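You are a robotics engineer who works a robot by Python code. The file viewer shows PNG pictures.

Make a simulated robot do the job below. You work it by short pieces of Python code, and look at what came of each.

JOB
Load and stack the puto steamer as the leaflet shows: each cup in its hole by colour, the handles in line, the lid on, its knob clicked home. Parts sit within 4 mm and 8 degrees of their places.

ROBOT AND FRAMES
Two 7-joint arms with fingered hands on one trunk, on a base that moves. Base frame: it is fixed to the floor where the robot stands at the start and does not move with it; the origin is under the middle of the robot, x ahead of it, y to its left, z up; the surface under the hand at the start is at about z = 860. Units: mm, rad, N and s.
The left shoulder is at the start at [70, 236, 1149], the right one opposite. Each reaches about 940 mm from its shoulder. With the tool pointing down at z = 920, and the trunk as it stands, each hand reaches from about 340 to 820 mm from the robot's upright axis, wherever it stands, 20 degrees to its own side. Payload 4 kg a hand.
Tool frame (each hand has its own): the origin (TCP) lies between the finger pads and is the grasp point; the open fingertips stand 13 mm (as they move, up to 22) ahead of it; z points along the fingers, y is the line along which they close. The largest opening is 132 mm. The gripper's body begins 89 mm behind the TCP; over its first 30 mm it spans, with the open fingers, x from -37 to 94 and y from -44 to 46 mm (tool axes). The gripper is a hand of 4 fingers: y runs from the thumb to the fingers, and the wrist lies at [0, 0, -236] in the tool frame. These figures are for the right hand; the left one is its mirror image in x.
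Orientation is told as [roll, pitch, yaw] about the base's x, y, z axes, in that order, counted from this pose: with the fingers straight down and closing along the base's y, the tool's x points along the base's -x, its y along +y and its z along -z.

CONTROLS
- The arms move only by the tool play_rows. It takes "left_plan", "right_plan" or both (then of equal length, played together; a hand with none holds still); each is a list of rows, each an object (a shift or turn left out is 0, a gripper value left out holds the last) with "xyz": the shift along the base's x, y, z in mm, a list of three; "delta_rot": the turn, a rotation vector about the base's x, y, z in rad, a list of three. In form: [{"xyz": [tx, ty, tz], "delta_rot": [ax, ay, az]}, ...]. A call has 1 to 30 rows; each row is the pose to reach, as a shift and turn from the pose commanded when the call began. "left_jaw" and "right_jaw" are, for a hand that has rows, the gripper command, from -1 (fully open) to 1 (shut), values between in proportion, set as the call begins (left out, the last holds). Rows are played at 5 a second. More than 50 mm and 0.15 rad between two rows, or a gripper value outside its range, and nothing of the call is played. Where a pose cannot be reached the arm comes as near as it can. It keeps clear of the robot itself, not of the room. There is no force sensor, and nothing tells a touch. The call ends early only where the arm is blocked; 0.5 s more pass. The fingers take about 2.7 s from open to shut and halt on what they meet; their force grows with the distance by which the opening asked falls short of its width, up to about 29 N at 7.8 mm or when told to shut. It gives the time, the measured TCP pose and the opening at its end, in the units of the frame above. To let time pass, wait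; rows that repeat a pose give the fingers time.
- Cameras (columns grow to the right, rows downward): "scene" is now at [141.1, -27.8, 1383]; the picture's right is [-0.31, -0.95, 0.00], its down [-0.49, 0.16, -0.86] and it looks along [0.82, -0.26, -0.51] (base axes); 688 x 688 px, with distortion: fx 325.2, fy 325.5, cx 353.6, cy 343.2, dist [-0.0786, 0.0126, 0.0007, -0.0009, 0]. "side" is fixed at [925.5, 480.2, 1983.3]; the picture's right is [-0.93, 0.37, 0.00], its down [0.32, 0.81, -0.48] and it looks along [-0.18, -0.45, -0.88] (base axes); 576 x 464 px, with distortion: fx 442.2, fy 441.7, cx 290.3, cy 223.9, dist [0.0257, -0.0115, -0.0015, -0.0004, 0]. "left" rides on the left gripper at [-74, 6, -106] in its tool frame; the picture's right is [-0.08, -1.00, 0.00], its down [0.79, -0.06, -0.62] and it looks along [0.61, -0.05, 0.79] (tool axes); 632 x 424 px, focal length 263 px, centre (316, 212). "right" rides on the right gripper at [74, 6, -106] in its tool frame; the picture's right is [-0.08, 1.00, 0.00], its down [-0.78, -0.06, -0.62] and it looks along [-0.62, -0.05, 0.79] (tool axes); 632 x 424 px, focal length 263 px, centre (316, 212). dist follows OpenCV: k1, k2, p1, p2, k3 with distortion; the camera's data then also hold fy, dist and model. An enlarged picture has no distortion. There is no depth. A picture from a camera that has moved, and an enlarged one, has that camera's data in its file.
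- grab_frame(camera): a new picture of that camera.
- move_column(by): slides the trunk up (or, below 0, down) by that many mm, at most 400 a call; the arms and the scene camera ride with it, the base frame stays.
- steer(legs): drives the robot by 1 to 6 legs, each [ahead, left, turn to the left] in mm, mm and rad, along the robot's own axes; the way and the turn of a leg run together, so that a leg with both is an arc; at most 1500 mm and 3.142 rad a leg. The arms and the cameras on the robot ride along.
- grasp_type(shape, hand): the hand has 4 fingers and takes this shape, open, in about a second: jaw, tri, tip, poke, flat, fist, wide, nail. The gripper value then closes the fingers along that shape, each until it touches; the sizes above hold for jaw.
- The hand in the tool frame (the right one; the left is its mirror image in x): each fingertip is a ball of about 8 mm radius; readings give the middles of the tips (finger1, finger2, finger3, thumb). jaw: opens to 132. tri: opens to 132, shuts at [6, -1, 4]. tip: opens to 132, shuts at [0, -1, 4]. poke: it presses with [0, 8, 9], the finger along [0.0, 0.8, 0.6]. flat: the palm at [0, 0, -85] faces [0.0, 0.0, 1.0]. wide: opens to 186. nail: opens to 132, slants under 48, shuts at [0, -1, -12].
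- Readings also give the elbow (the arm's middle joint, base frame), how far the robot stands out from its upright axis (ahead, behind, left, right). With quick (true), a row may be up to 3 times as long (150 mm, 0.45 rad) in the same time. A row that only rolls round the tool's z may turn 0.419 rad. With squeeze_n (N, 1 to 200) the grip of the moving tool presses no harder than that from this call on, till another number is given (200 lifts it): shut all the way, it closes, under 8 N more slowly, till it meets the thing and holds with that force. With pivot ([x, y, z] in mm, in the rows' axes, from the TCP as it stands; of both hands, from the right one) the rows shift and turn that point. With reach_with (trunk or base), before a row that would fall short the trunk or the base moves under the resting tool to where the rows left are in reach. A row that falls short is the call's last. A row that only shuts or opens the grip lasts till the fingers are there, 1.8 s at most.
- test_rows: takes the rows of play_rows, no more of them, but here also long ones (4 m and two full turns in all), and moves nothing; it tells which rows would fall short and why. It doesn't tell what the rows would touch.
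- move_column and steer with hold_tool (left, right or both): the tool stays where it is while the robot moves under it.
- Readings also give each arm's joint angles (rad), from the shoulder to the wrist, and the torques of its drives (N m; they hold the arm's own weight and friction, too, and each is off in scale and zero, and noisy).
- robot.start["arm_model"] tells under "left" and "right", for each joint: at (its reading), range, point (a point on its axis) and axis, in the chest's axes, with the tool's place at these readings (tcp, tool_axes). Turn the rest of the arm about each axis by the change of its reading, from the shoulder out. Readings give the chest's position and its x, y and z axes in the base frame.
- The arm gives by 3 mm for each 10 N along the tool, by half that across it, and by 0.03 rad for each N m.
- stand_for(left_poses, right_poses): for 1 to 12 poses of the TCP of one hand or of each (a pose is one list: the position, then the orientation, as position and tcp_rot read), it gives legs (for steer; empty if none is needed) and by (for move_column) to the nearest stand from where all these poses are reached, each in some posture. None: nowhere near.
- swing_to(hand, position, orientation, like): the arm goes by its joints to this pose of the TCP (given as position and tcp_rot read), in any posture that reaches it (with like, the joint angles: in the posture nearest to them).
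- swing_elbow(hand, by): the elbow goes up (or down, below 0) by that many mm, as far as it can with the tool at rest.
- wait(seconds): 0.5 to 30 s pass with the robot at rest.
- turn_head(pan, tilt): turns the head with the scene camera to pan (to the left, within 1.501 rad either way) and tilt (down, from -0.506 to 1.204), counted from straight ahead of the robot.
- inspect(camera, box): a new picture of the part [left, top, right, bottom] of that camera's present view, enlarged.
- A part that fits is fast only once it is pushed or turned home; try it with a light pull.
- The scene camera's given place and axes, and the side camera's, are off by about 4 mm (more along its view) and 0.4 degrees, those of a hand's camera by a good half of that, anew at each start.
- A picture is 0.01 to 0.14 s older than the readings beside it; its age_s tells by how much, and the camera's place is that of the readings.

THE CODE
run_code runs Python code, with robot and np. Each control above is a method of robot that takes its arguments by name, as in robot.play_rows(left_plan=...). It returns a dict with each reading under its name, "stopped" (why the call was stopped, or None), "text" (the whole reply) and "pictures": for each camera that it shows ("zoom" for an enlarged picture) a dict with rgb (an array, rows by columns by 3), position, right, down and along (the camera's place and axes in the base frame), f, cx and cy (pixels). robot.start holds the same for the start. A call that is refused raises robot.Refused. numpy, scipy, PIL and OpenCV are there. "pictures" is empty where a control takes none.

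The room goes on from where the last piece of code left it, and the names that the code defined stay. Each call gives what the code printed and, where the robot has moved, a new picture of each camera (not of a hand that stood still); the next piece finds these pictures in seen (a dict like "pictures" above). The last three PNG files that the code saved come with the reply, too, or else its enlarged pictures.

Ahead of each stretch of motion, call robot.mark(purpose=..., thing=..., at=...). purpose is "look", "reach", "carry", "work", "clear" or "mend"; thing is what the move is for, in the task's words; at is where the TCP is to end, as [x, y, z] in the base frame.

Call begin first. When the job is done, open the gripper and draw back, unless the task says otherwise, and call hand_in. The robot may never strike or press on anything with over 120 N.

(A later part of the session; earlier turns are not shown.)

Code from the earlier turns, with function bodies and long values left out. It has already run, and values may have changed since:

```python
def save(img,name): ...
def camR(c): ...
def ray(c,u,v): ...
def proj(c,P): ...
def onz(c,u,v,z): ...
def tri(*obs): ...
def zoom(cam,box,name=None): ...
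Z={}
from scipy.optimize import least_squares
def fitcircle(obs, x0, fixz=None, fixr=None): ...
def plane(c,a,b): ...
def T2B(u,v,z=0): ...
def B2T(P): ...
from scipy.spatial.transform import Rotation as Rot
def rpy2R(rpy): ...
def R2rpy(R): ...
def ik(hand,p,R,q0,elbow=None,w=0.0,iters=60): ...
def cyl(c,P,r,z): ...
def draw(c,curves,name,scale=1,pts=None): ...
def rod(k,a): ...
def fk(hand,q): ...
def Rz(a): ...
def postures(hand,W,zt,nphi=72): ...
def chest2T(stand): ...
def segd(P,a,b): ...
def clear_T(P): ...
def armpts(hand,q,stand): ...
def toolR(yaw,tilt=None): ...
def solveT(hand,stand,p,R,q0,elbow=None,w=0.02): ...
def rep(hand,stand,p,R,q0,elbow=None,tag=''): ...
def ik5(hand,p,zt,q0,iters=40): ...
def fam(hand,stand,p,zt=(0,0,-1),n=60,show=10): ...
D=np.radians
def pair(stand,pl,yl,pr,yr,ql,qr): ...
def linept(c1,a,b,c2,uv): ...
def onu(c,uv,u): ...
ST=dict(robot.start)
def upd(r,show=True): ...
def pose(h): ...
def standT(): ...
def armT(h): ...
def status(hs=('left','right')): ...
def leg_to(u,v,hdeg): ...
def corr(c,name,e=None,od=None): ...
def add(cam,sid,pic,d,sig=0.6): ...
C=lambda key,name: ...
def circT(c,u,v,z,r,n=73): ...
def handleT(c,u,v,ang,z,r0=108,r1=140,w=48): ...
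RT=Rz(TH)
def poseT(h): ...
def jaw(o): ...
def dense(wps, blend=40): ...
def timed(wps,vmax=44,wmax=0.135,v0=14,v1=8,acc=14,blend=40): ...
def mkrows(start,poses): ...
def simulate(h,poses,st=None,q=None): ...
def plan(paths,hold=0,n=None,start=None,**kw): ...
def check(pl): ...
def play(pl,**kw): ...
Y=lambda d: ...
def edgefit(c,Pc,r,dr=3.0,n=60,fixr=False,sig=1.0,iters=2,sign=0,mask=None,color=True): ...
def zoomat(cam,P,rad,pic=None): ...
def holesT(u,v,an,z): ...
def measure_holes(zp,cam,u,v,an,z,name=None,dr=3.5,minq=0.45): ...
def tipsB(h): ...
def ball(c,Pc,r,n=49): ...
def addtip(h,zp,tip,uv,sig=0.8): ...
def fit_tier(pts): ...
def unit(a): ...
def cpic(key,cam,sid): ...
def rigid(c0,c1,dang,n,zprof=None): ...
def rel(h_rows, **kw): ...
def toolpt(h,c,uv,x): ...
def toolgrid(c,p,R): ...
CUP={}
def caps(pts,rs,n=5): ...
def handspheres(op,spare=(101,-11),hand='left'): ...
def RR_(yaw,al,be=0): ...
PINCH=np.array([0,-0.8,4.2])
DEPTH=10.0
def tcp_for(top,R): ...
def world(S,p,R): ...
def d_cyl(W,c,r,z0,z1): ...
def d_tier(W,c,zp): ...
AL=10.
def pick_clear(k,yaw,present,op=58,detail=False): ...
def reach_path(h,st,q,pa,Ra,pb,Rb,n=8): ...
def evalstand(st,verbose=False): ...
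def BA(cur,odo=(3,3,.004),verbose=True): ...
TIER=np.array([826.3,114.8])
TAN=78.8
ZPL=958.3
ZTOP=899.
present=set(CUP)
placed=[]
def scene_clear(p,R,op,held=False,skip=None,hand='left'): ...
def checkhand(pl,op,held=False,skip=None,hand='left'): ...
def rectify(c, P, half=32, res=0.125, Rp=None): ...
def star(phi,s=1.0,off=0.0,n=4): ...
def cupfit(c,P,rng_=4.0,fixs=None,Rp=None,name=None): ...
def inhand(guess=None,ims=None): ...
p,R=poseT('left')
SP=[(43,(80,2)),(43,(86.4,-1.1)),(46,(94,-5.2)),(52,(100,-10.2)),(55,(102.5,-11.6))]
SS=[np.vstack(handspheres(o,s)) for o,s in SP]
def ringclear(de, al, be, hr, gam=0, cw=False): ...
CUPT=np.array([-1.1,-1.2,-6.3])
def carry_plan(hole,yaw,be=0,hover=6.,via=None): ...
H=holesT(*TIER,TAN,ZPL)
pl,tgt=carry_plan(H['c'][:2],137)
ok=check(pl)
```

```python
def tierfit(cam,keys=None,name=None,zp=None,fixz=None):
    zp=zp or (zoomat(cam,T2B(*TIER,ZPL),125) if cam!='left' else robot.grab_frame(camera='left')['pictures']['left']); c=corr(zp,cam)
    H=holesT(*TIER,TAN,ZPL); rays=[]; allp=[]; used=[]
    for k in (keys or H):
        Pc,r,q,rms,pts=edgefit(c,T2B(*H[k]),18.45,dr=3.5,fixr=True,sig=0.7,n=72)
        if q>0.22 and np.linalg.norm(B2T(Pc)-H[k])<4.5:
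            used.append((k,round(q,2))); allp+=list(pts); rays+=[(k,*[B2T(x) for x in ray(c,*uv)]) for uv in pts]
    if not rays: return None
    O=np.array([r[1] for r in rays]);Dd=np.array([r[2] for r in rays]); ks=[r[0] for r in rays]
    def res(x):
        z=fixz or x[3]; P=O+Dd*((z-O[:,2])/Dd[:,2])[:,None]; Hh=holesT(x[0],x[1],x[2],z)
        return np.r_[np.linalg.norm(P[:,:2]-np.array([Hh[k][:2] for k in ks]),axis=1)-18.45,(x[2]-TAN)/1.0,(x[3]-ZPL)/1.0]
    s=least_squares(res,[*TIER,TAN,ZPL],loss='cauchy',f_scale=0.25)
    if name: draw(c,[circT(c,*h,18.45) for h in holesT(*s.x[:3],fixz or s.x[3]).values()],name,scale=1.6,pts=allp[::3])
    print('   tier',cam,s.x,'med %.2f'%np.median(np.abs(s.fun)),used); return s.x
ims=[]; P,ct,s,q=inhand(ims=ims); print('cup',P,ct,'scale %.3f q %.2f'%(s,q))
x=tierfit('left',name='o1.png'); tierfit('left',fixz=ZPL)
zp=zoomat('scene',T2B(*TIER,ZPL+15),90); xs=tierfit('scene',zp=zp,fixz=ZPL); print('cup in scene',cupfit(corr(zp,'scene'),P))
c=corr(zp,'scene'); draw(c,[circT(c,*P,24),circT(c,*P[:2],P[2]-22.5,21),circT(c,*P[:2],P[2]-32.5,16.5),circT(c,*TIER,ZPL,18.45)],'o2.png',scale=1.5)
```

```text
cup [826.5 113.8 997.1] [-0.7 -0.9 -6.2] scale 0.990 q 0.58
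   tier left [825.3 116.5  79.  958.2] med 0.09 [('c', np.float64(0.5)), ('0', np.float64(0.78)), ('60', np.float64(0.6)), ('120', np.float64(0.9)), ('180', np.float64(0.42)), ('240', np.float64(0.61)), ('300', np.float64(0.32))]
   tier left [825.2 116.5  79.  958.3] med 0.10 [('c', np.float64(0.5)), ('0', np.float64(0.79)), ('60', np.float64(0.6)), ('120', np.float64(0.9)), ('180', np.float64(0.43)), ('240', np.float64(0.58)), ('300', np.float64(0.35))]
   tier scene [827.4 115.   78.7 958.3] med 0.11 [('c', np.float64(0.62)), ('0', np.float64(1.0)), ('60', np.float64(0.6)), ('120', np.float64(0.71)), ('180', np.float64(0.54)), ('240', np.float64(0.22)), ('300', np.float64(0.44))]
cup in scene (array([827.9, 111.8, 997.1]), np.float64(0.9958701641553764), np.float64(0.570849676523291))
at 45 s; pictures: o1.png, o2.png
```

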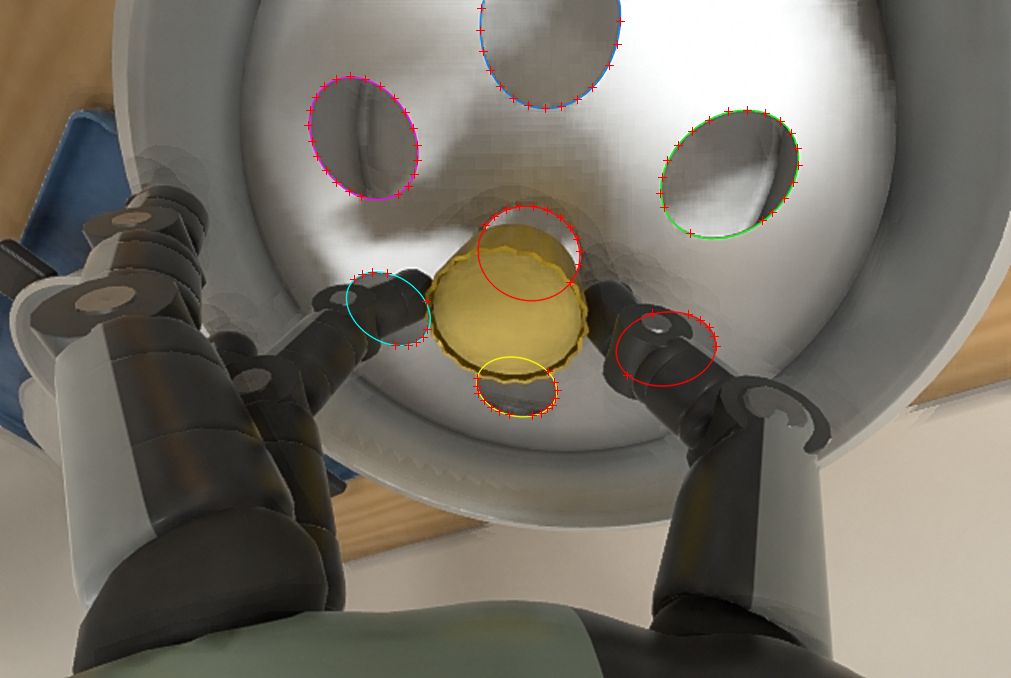

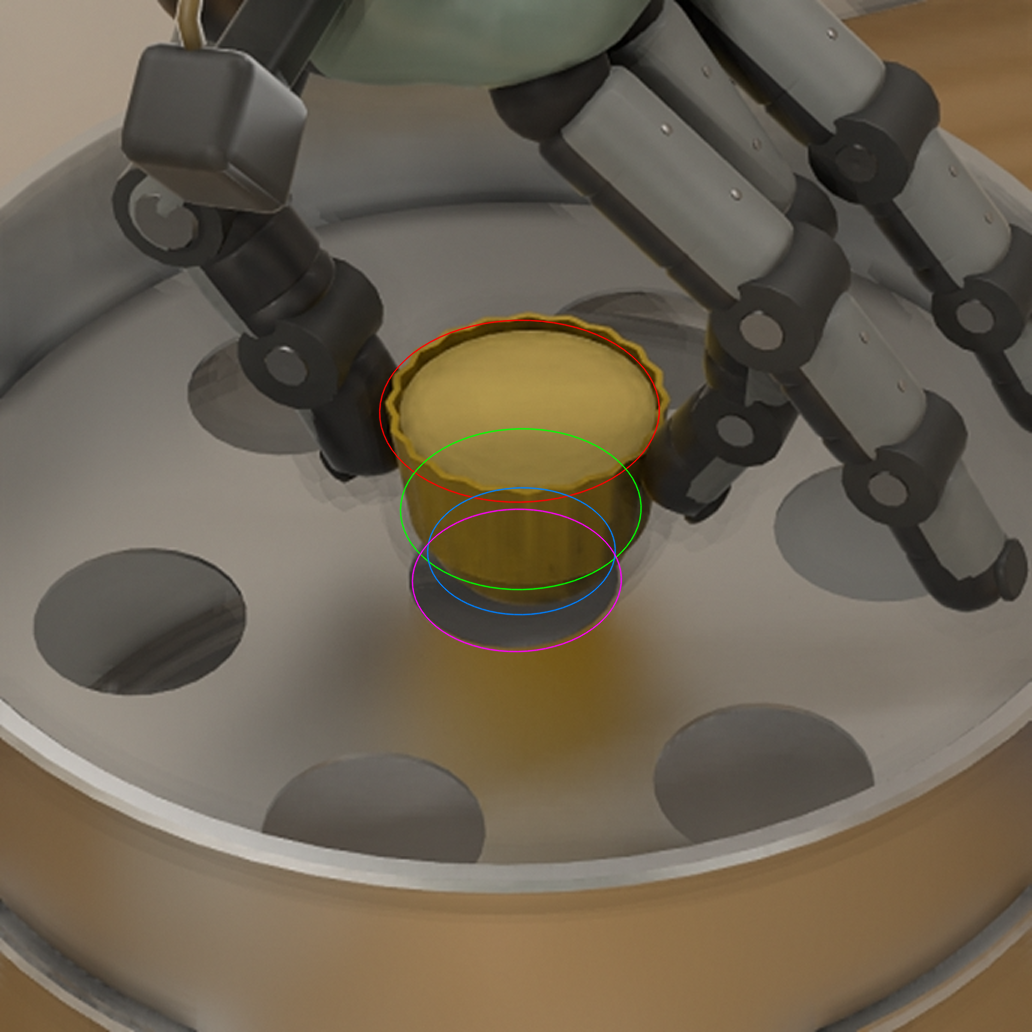

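```python
d=np.array([-0.9,3.0]); dz=-12
r=rel({'left':[(d[0],d[1],-2.5),(d[0],d[1],-8),(d[0],d[1],dz)]}); status(('left',))
P,ct,s,q=inhand(); print('cup',P,ct,'scale %.3f q %.2f'%(s,q)); x=tierfit('left')
zp=zoomat('scene',T2B(*TIER,ZPL+15),90); save(zp['rgb'],'o1.png')
if np.linalg.norm(P[:2]-x[:2])<2.5:
    robot.mark(purpose='clear',thing='yellow cup',at=np.round(ST['left_position']).tolist())
    r=upd(robot.play_rows(left_plan=[{}],left_jaw=jaw(55))); status(('left',)); print(ST['left_fingertips'])
    zp=zoomat('scene',T2B(*TIER,ZPL+15),90); save(zp['rgb'],'o2.png')
    zp=zoomat('left',T2B(*TIER,ZPL+22.5),45); print(cupfit(corr(zp,'left'),[*x[:2],ZPL+22.5])); x=tierfit('left')
```

```text
t 46.0 stand u 163 v 400 h -57.7 chest 1269
  left [824.8 116.  978.7] rpyT [ 10.   -0.2 137.1] open 42.8 q [1.94, 0.92, -2.12, 1.35, -1.25, 0.4, 0.7] elb [ 742.  417. 1336.] leaf 191 shelf 121 wall 219
cup [826.6 118.3 984.7] [-0.3 -1.9 -6.4] scale 0.998 q 0.58
   tier left [824.6 117.4  78.9 958.6] med 0.12 [('c', np.float64(0.29)), ('0', np.float64(0.86)), ('60', np.float64(0.61)), ('120', np.float64(0.97)), ('180', np.float64(0.31)), ('240', np.float64(0.71)), ('300', np.float64(0.25))]
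t 47.7 stand u 163 v 400 h -57.7 chest 1269
  left [824.8 115.7 979. ] rpyT [ 10.   -0.2 137.1] open 54.2 q [1.94, 0.92, -2.12, 1.35, -1.25, 0.4, 0.7] elb [ 742.  417. 1336.] leaf 191 shelf 121 wall 219
[[-22.8, 102.5, -12.4], [-0.6, 35.5, 4.6], [23.3, 102.0, -11.9], [-0.3, -36.9, 3.7]]
(array([826.2, 117.4, 980.8]), np.float64(1.014223500900753), np.float64(0.457490277490425))
   tier left [824.6 117.4  78.9 958.6] med 0.09 [('0', np.float64(0.88)), ('60', np.float64(0.62)), ('120', np.float64(0.83)), ('180', np.float64(0.36)), ('240', np.float64(0.81)), ('300', np.float64(0.39))]
at 48 s; pictures: scene, left, side, o1.png, o2.png
```

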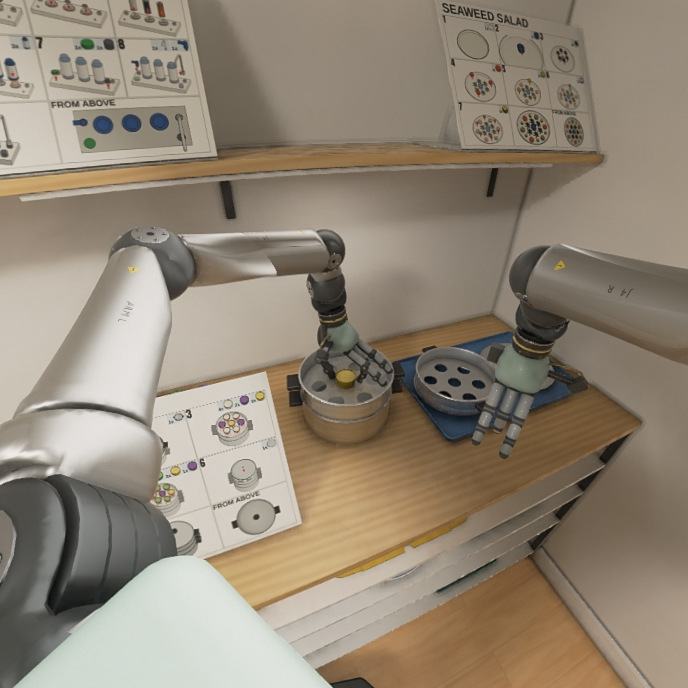

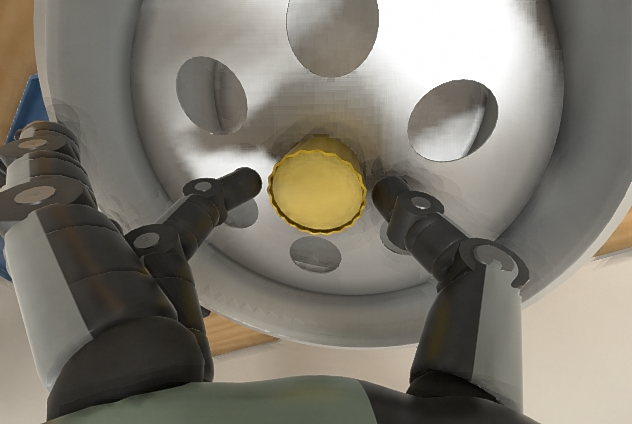

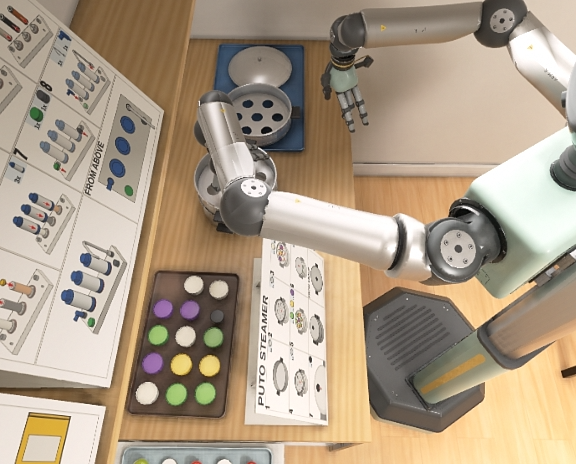

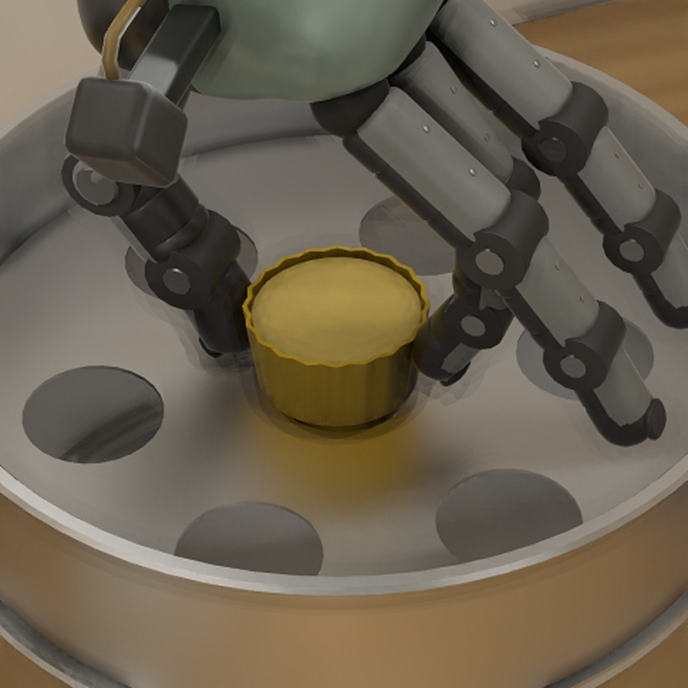

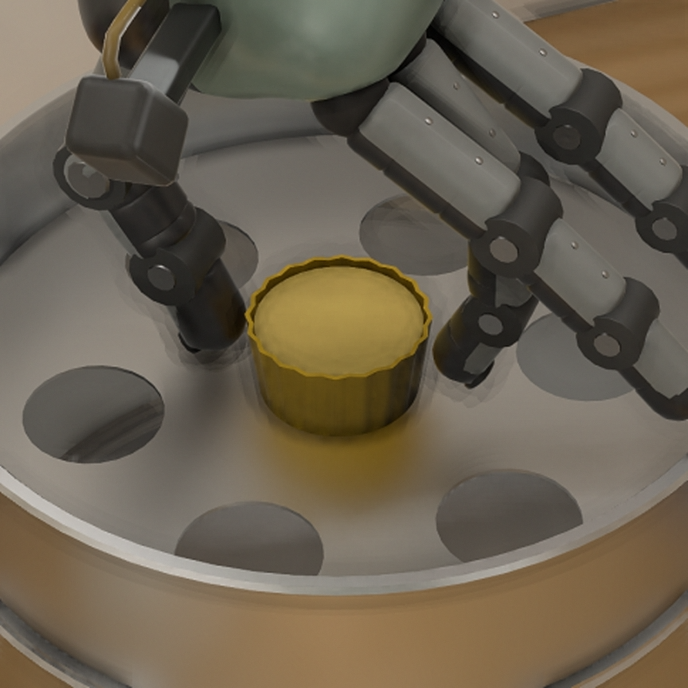

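```python
placed.append(TIER.copy()); TIER=np.array([825.0,116.6]); TAN=78.9; ZPL=958.4
s0=robot.start; _c=s0['pictures']['left']; _p=np.array(s0['left_position']); _R=rpy2R(s0['left_tcp_rot'])
print('mount',_R.T@(_c['position']-_p),(_R.T@camR(_c).T).round(3).tolist())
_c=robot.grab_frame(camera='left'); print(_c['text']); _c=_c['pictures']['left']; _p,_R=pose('left'); print('mount',_R.T@(_c['position']-_p),(_R.T@camR(_c).T).round(3).tolist())
SP=[(43,(87.5,-1.9)),(44,(91,-3.6)),(46,(94,-5.2)),(50,(98,-8.3)),(55,(102.5,-11.6))]
SS=[np.vstack(handspheres(o,s)) for o,s in SP]
for be,cw in ((0,False),(8,False),(-8,True),(15,False)):
    for gam in (0,2):
        for de in (0,2,4,6):
            o=ringclear(de,10,be,7,gam,cw); print('be',be,'cw',cw,'gam',gam,'delta',de,'rim',o[:,0],'plate %.1f nbr f %.1f t %.1f'%tuple(o[:,1:].min(0)))
```

```text
mount [ -74.4    6.  -106.7] [[-0.08, 0.785, 0.614], [-0.997, -0.064, -0.048], [0.001, -0.616, 0.788]]
taken
mount [ -73.9    4.3 -106.8] [[-0.077, 0.784, 0.616], [-0.997, -0.06, -0.048], [-0.001, -0.617, 0.787]]
be 0 cw False gam 0 delta 0 rim [3.8 2.  1.5 3.4 7. ] plate 4.3 nbr f 7.5 t 2.6
be 0 cw False gam 0 delta 2 rim [3.  3.9 3.  4.1 7.1] plate 4.3 nbr f 6.4 t 3.7
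be 0 cw False gam 0 delta 4 rim [1.4 4.2 4.7 5.2 7.5] plate 4.3 nbr f 5.5 t 4.8
be 0 cw False gam 0 delta 6 rim [-0.2  2.7  5.3  6.5  8.2] plate 4.3 nbr f 4.5 t 6.1
be 0 cw False gam 2 delta 0 rim [ 4.7  4.8  4.8  7.  10.5] plate 3.1 nbr f 8.1 t 1.2
be 0 cw False gam 2 delta 2 rim [ 3.3  6.4  6.1  7.7 10. ] plate 3.1 nbr f 7.1 t 2.4
be 0 cw False gam 2 delta 4 rim [2.  5.1 7.6 8.7 8.7] plate 3.1 nbr f 6.2 t 3.7
be 0 cw False gam 2 delta 6 rim [0.7 3.8 6.6 8.5 7.4] plate 3.1 nbr f 5.3 t 5.1
be 8 cw False gam 0 delta 0 rim [4.1 3.8 3.9 6.3 9.3] plate 4.3 nbr f 7.4 t 4.3
be 8 cw False gam 0 delta 2 rim [2.6 5.4 5.1 6.8 8.1] plate 4.3 nbr f 6.4 t 5.7
be 8 cw False gam 0 delta 4 rim [1.2 4.2 6.5 7.6 7. ] plate 4.3 nbr f 5.4 t 7.0
be 8 cw False gam 0 delta 6 rim [-0.2  2.5  5.   6.9  5.9] plate 4.3 nbr f 4.5 t 8.4
be 8 cw False gam 2 delta 0 rim [4.5 6.9 7.3 8.5 7.5] plate 3.0 nbr f 8.0 t 3.4
be 8 cw False gam 2 delta 2 rim [3.  5.9 8.1 7.3 6.3] plate 3.0 nbr f 7.0 t 4.7
be 8 cw False gam 2 delta 4 rim [1.4 4.3 7.  6.1 5.1] plate 3.0 nbr f 6.1 t 6.2
be 8 cw False gam 2 delta 6 rim [-0.2  2.8  5.6  5.   3.9] plate 3.0 nbr f 5.2 t 7.6
be -8 cw True gam 0 delta 0 rim [4.1 3.8 3.9 6.3 9.3] plate 4.3 nbr f 7.4 t 4.3
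be -8 cw True gam 0 delta 2 rim [2.6 5.4 5.1 6.8 8.1] plate 4.3 nbr f 6.4 t 5.7
be -8 cw True gam 0 delta 4 rim [1.2 4.2 6.5 7.6 7. ] plate 4.3 nbr f 5.4 t 7.0
be -8 cw True gam 0 delta 6 rim [-0.2  2.5  5.   6.9  5.9] plate 4.3 nbr f 4.5 t 8.4
be -8 cw True gam 2 delta 0 rim [4.5 6.9 7.3 8.5 7.5] plate 3.0 nbr f 8.0 t 3.4
be -8 cw True gam 2 delta 2 rim [3.  5.9 8.1 7.3 6.3] plate 3.0 nbr f 7.0 t 4.7
be -8 cw True gam 2 delta 4 rim [1.4 4.3 7.  6.1 5.1] plate 3.0 nbr f 6.1 t 6.2
be -8 cw True gam 2 delta 6 rim [-0.2  2.8  5.6  5.   3.9] plate 3.0 nbr f 5.2 t 7.6
be 15 cw False gam 0 delta 0 rim [4.2 5.5 6.  6.7 5.8] plate 4.3 nbr f 7.3 t 5.5
be 15 cw False gam 0 delta 2 rim [2.7 5.4 6.4 5.6 4.7] plate 4.3 nbr f 6.3 t 6.8
be 15 cw False gam 0 delta 4 rim [1.1 3.8 5.4 4.6 3.7] plate 4.3 nbr f 5.3 t 7.9
be 15 cw False gam 0 delta 6 rim [-0.5  2.3  4.4  3.7  2.8] plate 4.3 nbr f 4.4 t 9.1
be 15 cw False gam 2 delta 0 rim [4.2 6.1 5.8 5.  4. ] plate 3.0 nbr f 7.9 t 5.3
be 15 cw False gam 2 delta 2 rim [2.8 5.  4.6 3.8 2.8] plate 3.0 nbr f 6.9 t 6.6
be 15 cw False gam 2 delta 4 rim [1.3 3.9 3.6 2.8 1.8] plate 3.0 nbr f 6.0 t 7.8
be 15 cw False gam 2 delta 6 rim [-0.1  2.5  2.5  1.8  0.8] plate 3.0 nbr f 5.1 t 9.0
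at 48 s; pictures: none, as the robot has not moved
```

```python
MP=np.array([-74.2,5.8,-106.3]); MR=np.array([[-0.079,0.785,0.614],[-0.997,-0.062,-0.048],[0.0,-0.616,0.788]]); U,_,Vt=np.linalg.svd(MR); MR=U@Vt
def tcp_of(pic):
    Rc=camR(pic).T; U,_,Vt=np.linalg.svd(Rc); R=(U@Vt)@MR.T
    return B2T(np.array(pic['position'])-R@MP),RT.T@R
EST={}
def est_reset(h): EST[h]=poseT(h)
def est_step(h,row,k=0.4):
    p,R=EST[h]; p=p+RT.T@np.array(row.get('xyz',[0,0,0.])); R=Rot.from_rotvec(RT.T@np.array(row.get('delta_rot',[0,0,0.]))).as_matrix()@R
    pm,Rm=poseT(h); e=pm-p
    if np.linalg.norm(e)>3.5: print('   ! off by',e)
    EST[h]=(p+k*e,Rot.from_rotvec(k*Rot.from_matrix(Rm@R.T).as_rotvec()).as_matrix()@R)
def run(pl,**kw):
    r=play(pl,**kw)
    for key,rows in pl['rows'].items(): est_step(key[:-5],rows[-1])
    return r
def grip(op,h='left',**kw):
    r=upd(robot.play_rows(**{h+'_plan':[{}],h+'_jaw':jaw(op)},**kw)); est_step(h,{}); return r
def lplan(w,**kw): return plan({'left':w},start={'left':EST['left']},**kw)
est_reset('left')
def cupsee(P,ims=None,fixs=None):
    zp=zoomat('left',T2B(*P),45); Q,s,q=cupfit(corr(zp,'left'),P,name=ims,fixs=fixs); return Q,s,q,tcp_of(zp)
def pick_plan(k,yaw,be=0,via=None):
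    p,R0_=EST['left']; R=RR_(yaw,AL,be); g=tcp_for([*CUP[k],ZTOP],R)+[0,0,0.3]
    zc=ZPL+38+30; up=-R0_[:,2]; d=g[:2]-TIER; d/=np.linalg.norm(d)
    w=[(p+np.r_[up[:2]*22,max(zc-p[2],30)],R0_,22)]
    w+=via if via is not None else [([*(TIER+d*170),zc],None,50)]
    w+=[(g+[0,0,55],R,30),(g,R)]
    return lplan(w,v0=10,v1=4,acc=10),g
def safe(pl,op,lim=3,**kw):
    m=checkhand(pl,op,**kw); ok=check(pl); return ok and min(m.values())>=lim
for k,be in (('P2',0),('W2',8),('W1',0),('W4',8),('W3',0),('P1',8)):
    pass
k='P2'; pl,g=pick_plan(k,133); print(g)
if safe(pl,58,skip=k):
    robot.mark(purpose='reach',thing='purple cup for the right-handle hole',at=T2B(*g).round().tolist())
    r=run(pl,left_jaw=jaw(59)); status(('left',))
    Q,s,q,(pt,Rt)=cupsee([*CUP[k],ZTOP]); print(Q,s,q,'in tool',Rt.T@(Q-pt))
```

```text
[924.4 459.7 893.6]
  hand {'tray cups': 11.0, 'leaf': 44.0, 'wall': 80.6, 'rim': 7.9, 'handle': 20.9, 'placed': 4.3}
  sim left leaf 131 shelf 75 wall 113 err 11 q end [2.26, 1.52, -2.57, 1.19, -1.33, 0.32, -0.14]
  rows 14 left hand would fall short: row 9, 10, 11, 12 (row 9: joint 3, 5 at its end (1 is at the shoulder); short by 44.0 mm and 0.0 rad; another posture of the arm reaches the last pose; with reach_with the robot looks for a place from which the rows are in reach)
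left fingertips at the last pose, as now bent (base frame): [[930.0, 58.0, 923.0], [997.0, 58.0, 894.0], [946.0, 14.0, 923.0], [1063.0, 83.0, 883.0]]
at 48 s; pictures: scene, side
```

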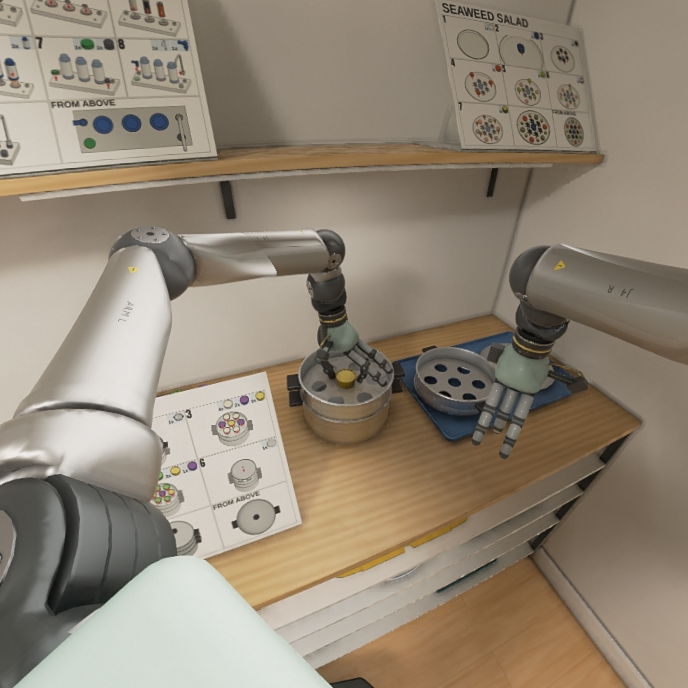

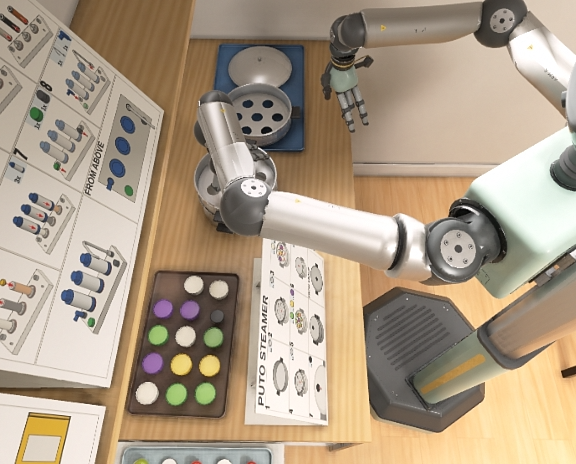

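```python
def maxz(st,u,v,R,q0):
    z=880; q,ep,er=solveT('left',st,[u,v,z],R,q0,elbow=[300,400,200])
    q,ep,er=solveT('left',st,[u,v,z],R,q)
    if ep>1.5: return 0
    while z<1130:
        q2,ep,er=solveT('left',st,[u,v,z+15],R,q)
        if ep>1.5 or er>0.01: break
        q=q2; z+=15
    return z
s=standT(); q0=np.array(ST['left_joint angles'])
for dz in (0,45):
    st=(s[0],s[1],s[2],s[3]+dz)
    for yaw,be in ((135,0),(200,0)):
        print('chest',round(st[3]),'yaw',yaw)
        for u in (800,860,930,995):
            print('  u',u,[maxz(st,u,v,RR_(yaw,AL,be),q0) for v in (115,200,290,390,460,525,590,660)])
```

```text
chest 1269 yaw 135
  u 800 [1135, 1135, 1030, 1135, 1135, 1135, 1135, 1135]
  u 860 [1135, 1135, 1060, 1135, 1135, 1135, 1135, 1135]
  u 930 [1030, 1105, 1075, 985, 925, 1135, 1135, 1135]
  u 995 [0, 0, 1000, 1015, 985, 955, 910, 910]
chest 1269 yaw 200
  u 800 [1135, 1135, 1015, 1135, 1135, 1135, 1015, 1135]
  u 860 [1135, 1135, 1060, 1135, 1135, 1135, 1075, 1135]
  u 930 [1135, 1135, 1120, 1135, 1135, 1135, 1135, 1135]
  u 995 [1030, 1135, 1135, 1060, 985, 1135, 1135, 1135]
chest 1314 yaw 135
  u 800 [1135, 1135, 1075, 1135, 1135, 1135, 1075, 1135]
  u 860 [1135, 1135, 1105, 1135, 1135, 1135, 1135, 1135]
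  u 930 [1075, 1135, 1120, 1030, 970, 1135, 1135, 1135]
  u 995 [0, 0, 1045, 1060, 1030, 1000, 955, 955]
chest 1314 yaw 200
  u 800 [1135, 1135, 1060, 1135, 1135, 1135, 1060, 1135]
  u 860 [1135, 1135, 1105, 1135, 1135, 1135, 1120, 1135]
  u 930 [1135, 1135, 1135, 1135, 1135, 1135, 1135, 1135]
  u 995 [1075, 1135, 1135, 1105, 1030, 1135, 1135, 1135]
at 48 s; pictures: none, as the robot has not moved
```

```python
import copy
GAM=2.0
def place_R(yaw,be): return Rz(D(yaw))@rod([1,0,0.],D(GAM))@Rz(-D(yaw))@RR_(yaw,AL,be)
def cupT_nom(be): return RR_(0,AL,be).T@np.array([0,0,DEPTH])+PINCH
def exit_via(g,zc):
    d=np.array([0.42,0.907]) if g[0]>890 else np.array([0.3,0.954])
    return [(np.r_[TIER+d*170,zc],None,45)]+([(np.r_[g[0]-5,g[1]*0.35+400*0.65,950],None,50)] if g[1]>500 else [])
def pick_wps(start,k,yaw,be):
    p,R0_=start; R=RR_(yaw,AL,be); g=tcp_for([*CUP[k],ZTOP],R)+[0,0,0.3]; zc=ZPL+38+28; up=-R0_[:,2]
    return [(p+np.r_[up[:2]*20,max(zc-p[2],5)],R0_,22)]+exit_via(g,zc)+[(g+[0,0,48],R,28),(g,R)],g
def carry_wps(start,hole,yaw,be,ct,hover=6.):
    p,R0_=start; R=place_R(yaw,be); tgt=np.array([*hole,ZPL+33.5+hover])-R@ct; zc=ZPL+38+27+10
    via=exit_via(p,zc)[::-1]
    return [([p[0],p[1],p[2]+54],R0_,16)]+via+[([tgt[0],tgt[1],zc],R,25),(tgt,R)],tgt
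def simpath(st,q,start,wps,op,held,skip):
    at,T=timed([start]+wps,v0=10,v1=4,acc=10); N=int(np.ceil(T)); m={}; emax=0; jm=9
    for i in range(1,2*N+1):
        p,R=at(i/(2*N)); q,ep,er=solveT('left',st,p,R,q); emax=max(emax,ep); P=armpts('left',q,st); dl,ds,dw=clear_T(P)
        jm=min(jm,(q[2]+2.566)+(q[4]+1.466))
        for kk,v in {**scene_clear(p,R,op,held,skip),'A leaf':dl.min()-45,'A shelf':ds.min()-43}.items(): m[kk]=min(m.get(kk,1e9),v)
    return q,'n %d err %.0f jm %.2f '%(N,emax,jm)+' '.join('%s %.0f'%kv for kv in m.items() if kv[1]<25),at(1)
def simtier(seq,st,start,q):
    global present,placed
    pr,pc=set(present),list(placed); H=holesT(*TIER,TAN,ZPL)
    for k,yp,be,hk,yh in seq:
        w,g=pick_wps(start,k,yp,be); q,txt,start=simpath(st,q,start,w,58,False,k); print('  pick ',k,txt)
        present.discard(k); w,t=carry_wps(start,H[hk][:2],yh,be,cupT_nom(be)); q,txt,start=simpath(st,q,start,w,43,True,None); print('  carry',hk,txt)
        start=(start[0]-[0,0,10],start[1]); placed.append(H[hk][:2])
    present=pr; placed=pc
SEQ1=[('P2',133,0,'180',TAN-0.5),('W2',152,8,'120',TAN+120.5),('W1',135,0,'240',TAN+59.5),('W4',140,8,'60',TAN+60.5),('W3',137,0,'300',TAN+119.5),('P1',137,8,'0',TAN+2)]
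for dz in (50,75):
    print('chest',s[3]+dz); p,R=EST['left']
    simtier(SEQ1,(s[0],s[1],s[2],s[3]+dz),(p+[0,0,dz],R),q0)
```

```text
chest 1319.3
  pick  P2 n 13 err 0 jm 0.33 tray cups 11 rim 14 A shelf 21
  carry 180 n 16 err 0 jm 0.28 tray cups 14 rim 10 handle 18 placed 19 A shelf 14
  pick  W2 n 15 err 0 jm 0.28 tray cups 7 leaf -1 rim 8 handle 14 placed 4
  carry 120 n 14 err 0 jm 0.62 tray cups 15 leaf 0 rim 10 handle 17 placed 14
  pick  W1 n 14 err 0 jm 0.50 tray cups 11 rim 8 handle 9 placed 4
  carry 240 n 13 err 0 jm 0.45 tray cups 19 rim 10 handle 17 placed 14 A shelf 16
  pick  W4 n 19 err 0 jm 0.40 tray cups 12 rim 7 placed 4 A shelf 25
  carry 60 n 19 err 0 jm 0.38 tray cups 15 leaf 9 rim 10 handle 19 placed 14
  pick  W3 n 15 err 0 jm 0.37 tray cups 8 leaf 7 rim 8 handle 17 placed 4
  carry 300 n 15 err 0 jm 0.35 tray cups 11 rim 10 handle 19 placed 14 A shelf 23
  pick  P1 n 13 err 0 jm 0.52 tray cups 5 rim 7 handle 20 placed 4
  carry 0 n 13 err 0 jm 0.38 tray cups 8 rim 10 handle 19 placed 10 A shelf 17
chest 1344.3
  pick  P2 n 13 err 0 jm 0.42 tray cups 11 rim 25 A shelf 9
  carry 180 n 16 err 0 jm 0.34 tray cups 14 rim 10 handle 18 placed 19 A shelf 7
  pick  W2 n 15 err 0 jm 0.35 tray cups 7 leaf -1 rim 8 handle 14 placed 4 A shelf 22
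  carry 120 n 14 err 0 jm 0.68 tray cups 15 leaf 0 rim 10 handle 17 placed 14
  pick  W1 n 14 err 0 jm 0.56 tray cups 11 rim 8 handle 9 placed 4
  carry 240 n 13 err 0 jm 0.50 tray cups 19 rim 10 handle 17 placed 14 A shelf 11
  pick  W4 n 19 err 0 jm 0.51 tray cups 12 rim 7 placed 4 A shelf 20
  carry 60 n 19 err 0 jm 0.48 tray cups 15 leaf 9 rim 10 handle 19 placed 14 A shelf 25
  pick  W3 n 15 err 0 jm 0.41 tray cups 8 leaf 7 rim 8 handle 17 placed 4
  carry 300 n 15 err 0 jm 0.39 tray cups 11 rim 10 handle 19 placed 14 A shelf 20
  pick  P1 n 13 err 0 jm 0.57 tray cups 5 rim 7 handle 20 placed 4
  carry 0 n 13 err 0 jm 0.41 tray cups 8 rim 10 handle 19 placed 10 A shelf 10
at 48 s; pictures: none, as the robot has not moved
```

```python
c=corr(Z['si_strut'],'side'); print('strut feet',[B2T(onz(c,u,v,864)) for u,v in [(272,95),(280,80),(260,350),(268,340)]])
robot.mark(purpose='clear',thing='yellow cup',at=(np.array(ST['left_position'])+[0,0,50]).round().tolist())
r=grip(60)
r=upd(robot.move_column(by=50)); status(); est_reset('left')
zp=zoomat('scene',T2B(*TIER,ZPL+15),125); save(zp['rgb'],'o2.png'); tierfit('scene',zp=zp,fixz=ZPL)
x=tierfit('left'); print(cupsee([*x[:2],ZPL+24])[:3])
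zp=zoomat('side',T2B(*TIER,ZPL+15),125)
zp=zoom('right',[520,250,632,424]); save(zp['rgb'],'o3.png')
```

```text
strut feet [array([764.7, 382.1, 864. ]), array([757.2, 365.3, 864. ]), array([762.1, 633.9, 864. ]), array([755.2, 624.9, 864. ])]
t 49.5 stand u 163 v 400 h -57.7 chest 1318
  left [ 825.4  116.6 1028. ] rpyT [ 10.   -0.2 137.1] open 59.6 q [1.94, 0.92, -2.13, 1.36, -1.24, 0.4, 0.7] elb [ 741.  416. 1385.] leaf 230 shelf 79 wall 221
  right [ 551.3  -95.6 1094.2] rpyT [-0.2  0.  33.7] open 64.7 q [2.04, -0.26, -2.31, 0.96, -1.06, 0.85, -0.31] elb [ 263.   16. 1450.] leaf 464 shelf 323 wall 496
   tier scene [827.6 115.1  78.8 958.4] med 0.15 [('0', np.float64(0.99)), ('60', np.float64(0.65)), ('120', np.float64(0.72)), ('180', np.float64(0.97)), ('240', np.float64(0.56)), ('300', np.float64(0.79))]
   tier left [824.4 117.   79.  959.3] med 0.09 [('0', np.float64(0.79)), ('60', np.float64(0.65)), ('120', np.float64(0.9)), ('180', np.float64(0.68)), ('240', np.float64(0.9)), ('300', np.float64(0.46))]
(array([825.8, 117.4, 982.4]), np.float64(1.0067186320414496), np.float64(0.47285492579089505))
at 50 s; pictures: scene, right, left, side, o2.png, o3.png
```

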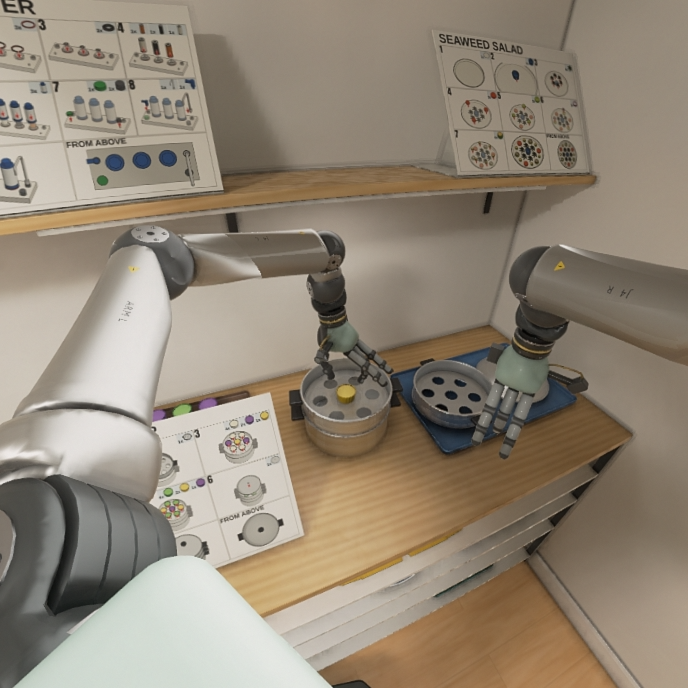

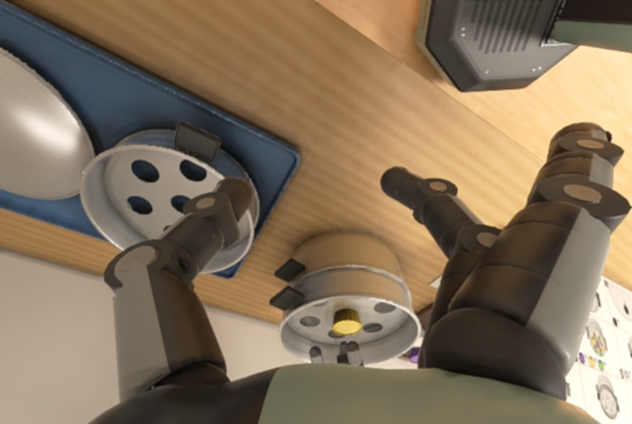

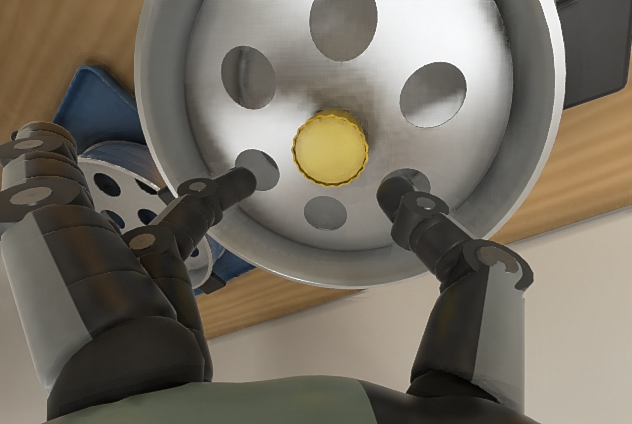

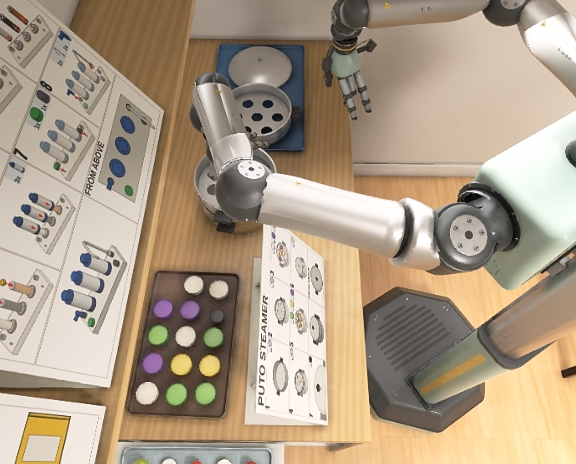

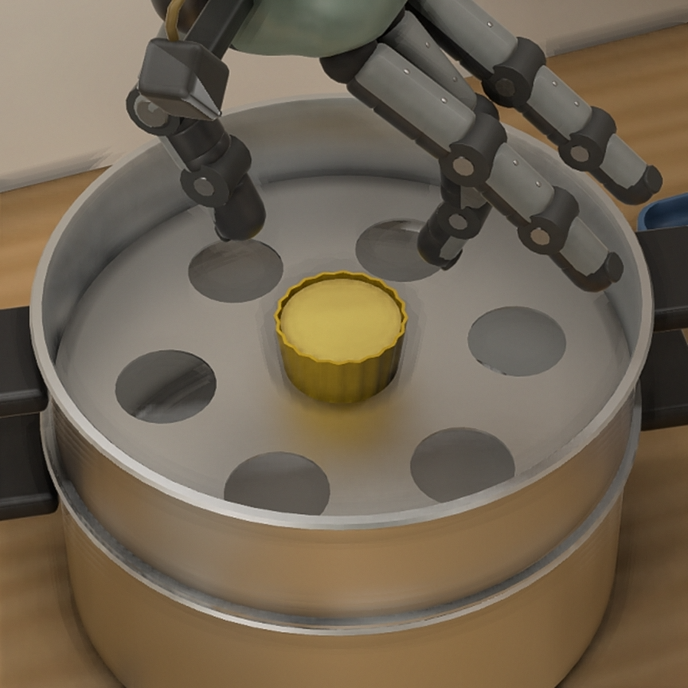

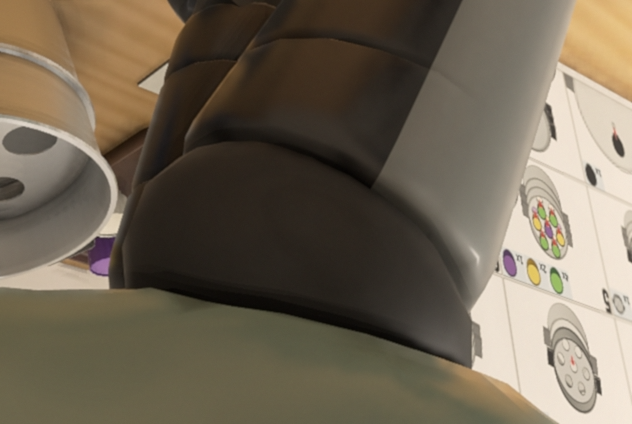

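```python
def clear_T(P):
    uz=P[:,[0,2]]
    d=np.minimum(segd(uz,np.array([586,862.]),np.array([738,1132.])),segd(uz,np.array([586,864.]),np.array([780,864.])))
    dv=np.maximum(0,np.maximum(295-P[:,1],P[:,1]-722)); dl=np.hypot(d,dv)
    for v in (375,631): dl=np.minimum(dl,segd(P,np.array([758,v,864.]),np.array([715,v,1095.]))-14)
    ds=np.minimum(np.hypot(np.maximum(0,868-P[:,0]),np.maximum(0,1421-P[:,2])),np.hypot(np.maximum(0,878-P[:,0]),np.maximum(0,1411-P[:,2])))
    dw=np.minimum(1077-P[:,0],P[:,1]+588)
    return dl,ds,dw
def check(pl):
    ok=True; arms={}
    for h,ps in pl['poses'].items():
        arms[h]=A=simulate(h,ps); dl,ds,dw=clear_T(np.vstack(A)); ok&=dl.min()>50 and ds.min()>48 and dw.min()>47
    if len(arms)==2: print('  arm gap %.0f'%min(np.linalg.norm(a[:,None]-b[None],axis=2).min() for a,b in zip(arms['left'],arms['right'])))
    t=robot.test_rows(**pl['rows'])['text']; print('  rows',len(list(pl['rows'].values())[0]),t.split('\n')[0])
    return ok and t.startswith('every')
def do_pick(k,yaw,be,thing,wps=None):
    global CUPT
    w,g=pick_wps(EST['left'],k,yaw,be)
    if wps is not None: w=wps(w,g)
    pl=lplan(w,v0=10,v1=4,acc=10)
    if not safe(pl,58,lim=2.5,skip=k): print('NOT SAFE'); return False
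    robot.mark(purpose='reach',thing=thing,at=T2B(*g).round().tolist())
    r=run(pl,left_jaw=jaw(59)); status(('left',))
    if r['stopped']: return False
    return do_close(k,be)
def do_close(k,be,force=False):
    global CUPT
    Q,s,q,(pt,Rt)=cupsee([*CUP[k],ZTOP]); e=Rt.T@(Q-pt)-cupT_nom(be); print('  cup',Q,'s %.3f q %.2f'%(s,q),'off in tool',e)
    if not force and (q<0.3 or abs(e[0])>2.8 or abs(e[1])>3.2 or abs(e[2])>2.5): print('  OFF'); return False
    r=grip(42,squeeze_n=4)
    Q,s,q,(pt,Rt)=cupsee(Q); CUPT=Rt.T@(Q-pt); print('  closed',ST['left_opening'],ST['left_fingertips'],'cup in tool',CUPT,'s %.3f q %.2f'%(s,q))
    present.discard(k); return True
do_pick('P2',133,0,'purple cup for the right-handle hole',wps=lambda w,g:w[1:])
```

```text
hand {'tray cups': 11.0, 'leaf': 62.0, 'wall': 80.6, 'rim': 10.4, 'handle': 24.2, 'placed': 31.5}
  sim left leaf 157 shelf 71 wall 123 err 0 q end [1.96, 1.47, -2.46, 1.18, -1.12, 0.4, -0.07]
  rows 13 every row is in reach
t 52.8 stand u 163 v 400 h -57.7 chest 1316
  left [924.3 460.9 893.7] rpyT [ 10.1   0.3 132.9] open 58.9 q [1.87, 1.52, -2.29, 1.21, -1.19, 0.34, -0.11] elb [ 717.  615. 1307.] leaf 152 shelf 161 wall 126
  cup [923.2 460.6 899. ] s 1.001 q 0.79 off in tool [-0.1  0.5 -0.1]
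  closed 44.0 [[-23.3, 91.6, -2.9], [0.3, 28.1, 4.5], [23.0, 94.3, -6.3], [-0.7, -32.1, 2.7]] cup in tool [ 0.1 -0.8 -6.3] s 1.001 q 0.79
at 54 s; pictures: scene, left, side, 168_zoom.png, 171_zoom.png
```

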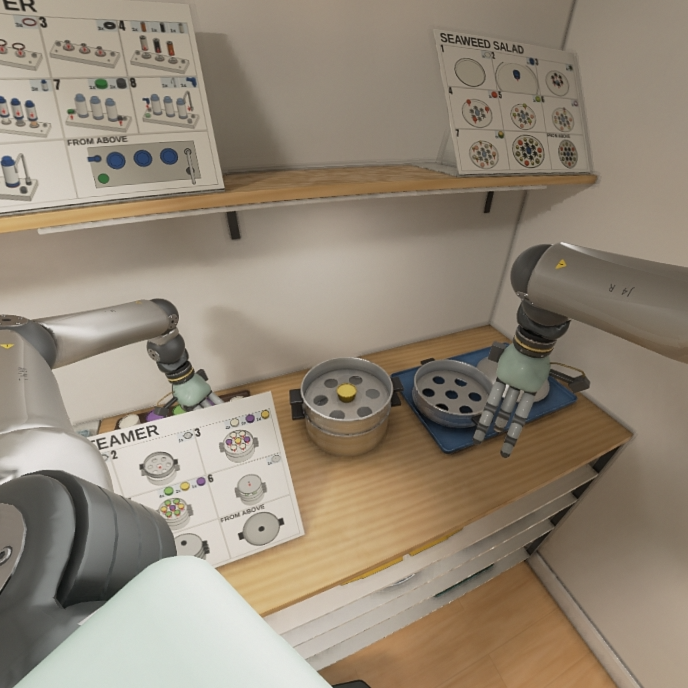

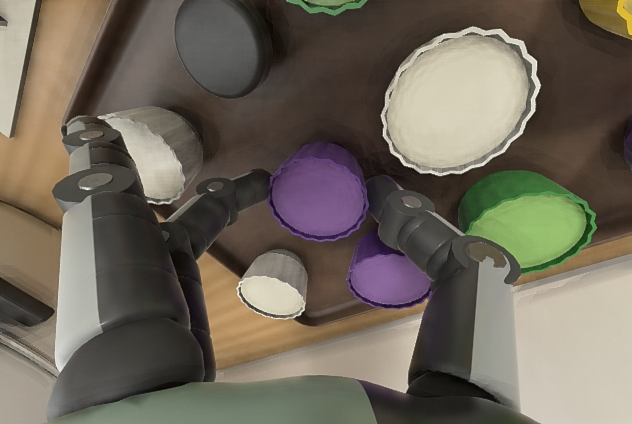

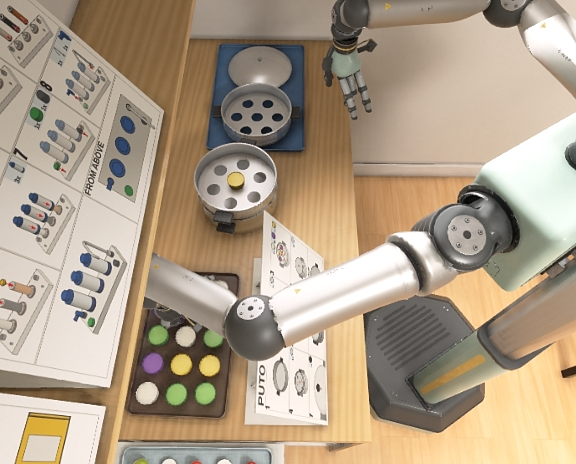

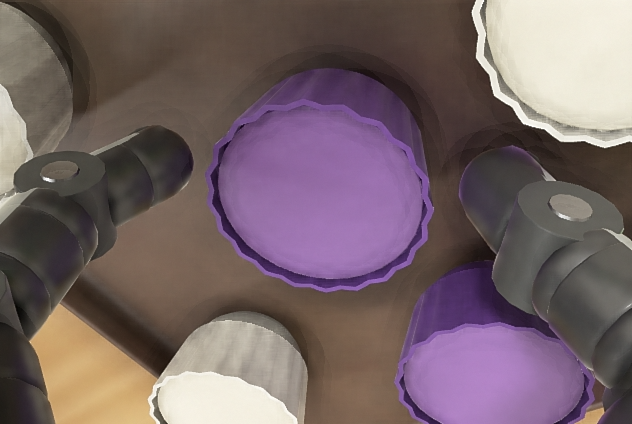

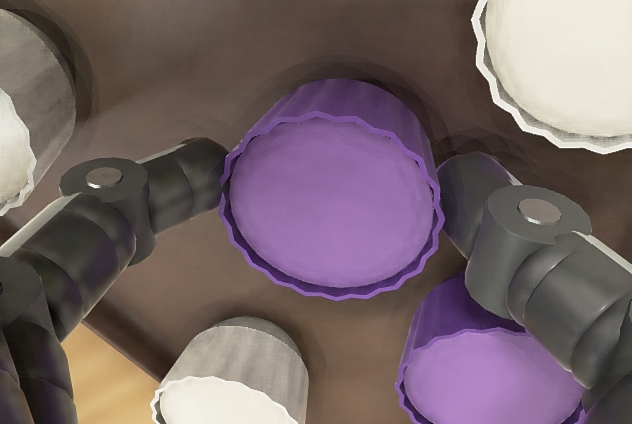

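```python
Z['lK1']=zoom('left',[150,0,310,110])
def rimclear(p,R):
    op=ST['left_opening']; tips=np.array(ST['left_fingertips']); out=[]
    for o,sp in [(op,(tips[0][1],tips[0][2])),(46,(94,-5.2)),(55,(102.5,-11.6))]:
        W=world(np.vstack(handspheres(o,sp)),p,R); out.append([*d_tier(W,TIER,ZPL),min([d_cyl(W,c,24.5,ZPL,ZPL+24) for c in placed]+[99])])
    return np.array(out)
def do_carry(hk,yaw,be,thing,wps=None):
    H=holesT(*TIER,TAN,ZPL); w,t=carry_wps(EST['left'],H[hk][:2],yaw,be,CUPT)
    if wps is not None: w=wps(w,t)
    pl=lplan(w,v0=7,v1=5,acc=10)
    if not safe(pl,43,lim=3,held=True): print('NOT SAFE'); return False
    robot.mark(purpose='carry',thing=thing,at=T2B(*(t-[0,0,10])).round().tolist())
    r=run(pl); status(('left',)); print('  tips',ST['left_fingertips'])
    return not r['stopped']
HR=5.0
def aim(hk,show=True):
    pic=robot.grab_frame(camera='left')['pictures']['left']; pt,Rt=tcp_of(pic)
    Q,s,q,_=cupsee(pt+Rt@CUPT); ct=Rt.T@(Q-pt); print('  cup',Q,'in tool',ct,'s %.3f q %.2f'%(s,q))
    x=tierfit('left',zp=pic,name='o1.png' if show else None); hole=holesT(*x)[hk]
    foot=Q-33.5*(Rt@RR_(0,AL,BE).T@np.array([0,0,1.])); d=hole[:2]-foot[:2]
    zp=zoomat('scene',T2B(*Q),80); cs=corr(zp,'scene'); Qs,ss,qs=cupfit(cs,Q+[1.5,-1.5,0],fixs=1.0); xs=tierfit('scene',fixz=ZPL)
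    if xs is not None: print('  scene says',holesT(*xs[:3],ZPL)[hk][:2]-(Qs+foot-Q)[:2],'q %.2f'%qs)
    if show: save(zp['rgb'],'o2.png')
    dz=x[3]+24+HR-Q[2]; print('  correction',d,'dz %.1f'%dz,'clear rim/plate/cups',rimclear(pt+np.r_[d,dz]+np.r_[TIER-x[:2],ZPL-x[3]],Rt).tolist() if 0 else rimclear(pt+np.r_[d,dz]+np.r_[TIER-x[:2],ZPL-x[3]],Rt).round(1).tolist())
    ok=q>0.3 and abs(s-1)<0.02 and np.linalg.norm(ct-CUPT)<2.5 and np.linalg.norm(d)<6
    return ok,d,dz
BE=0
if do_carry('180',TAN-1,0,'purple cup to the right-handle hole'): A=aim('180'); print(A)
```

```text
hand {'tray cups': 11.7, 'leaf': 66.9, 'wall': 80.8, 'rim': 9.8, 'handle': 17.8, 'placed': 19.1}
  sim left leaf 158 shelf 64 wall 123 err 0 q end [1.71, 0.39, -2.32, 0.62, -1.38, 0.81, -0.58]
  rows 16 every row is in reach
t 58.1 stand u 163 v 400 h -57.7 chest 1315
  left [810.7  49.9 992.8] rpyT [12.3  0.  78.1] open 43.4 q [1.8, 0.46, -2.37, 0.82, -1.26, 0.81, -0.43] elb [ 685.  269. 1365.] leaf 233 shelf 136 wall 221
  tips [[-23.7, 89.9, -1.8], [0.7, 28.5, 4.9], [23.1, 87.4, -0.7], [-0.1, -30.4, 4.1]]
  cup [810.4  49.5 998.3] in tool [ 0.3 -0.3 -6.2] s 0.997 q 0.62
   tier left [825.2 117.2  79.  957.1] med 0.08 [('120', np.float64(0.88)), ('180', np.float64(0.5)), ('240', np.float64(0.93))]
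   tier scene [827.5 115.2  78.8 958.4] med 0.17 [('c', np.float64(0.29)), ('0', np.float64(1.0)), ('60', np.float64(0.65)), ('120', np.float64(0.57)), ('180', np.float64(0.32)), ('240', np.float64(0.74)), ('300', np.float64(0.79))]
  scene says [6.8 3.1] q 0.12
  correction [3.4 2.7] dz -12.3 clear rim/plate/cups [[4.2, 3.4, 36.5], [4.6, 3.1, 37.1], [9.9, 2.2, 39.1]]
(np.True_, array([3.4, 2.7]), np.float64(-12.260198870630575))
at 58 s; pictures: scene, left, side, o1.png, o2.png
```

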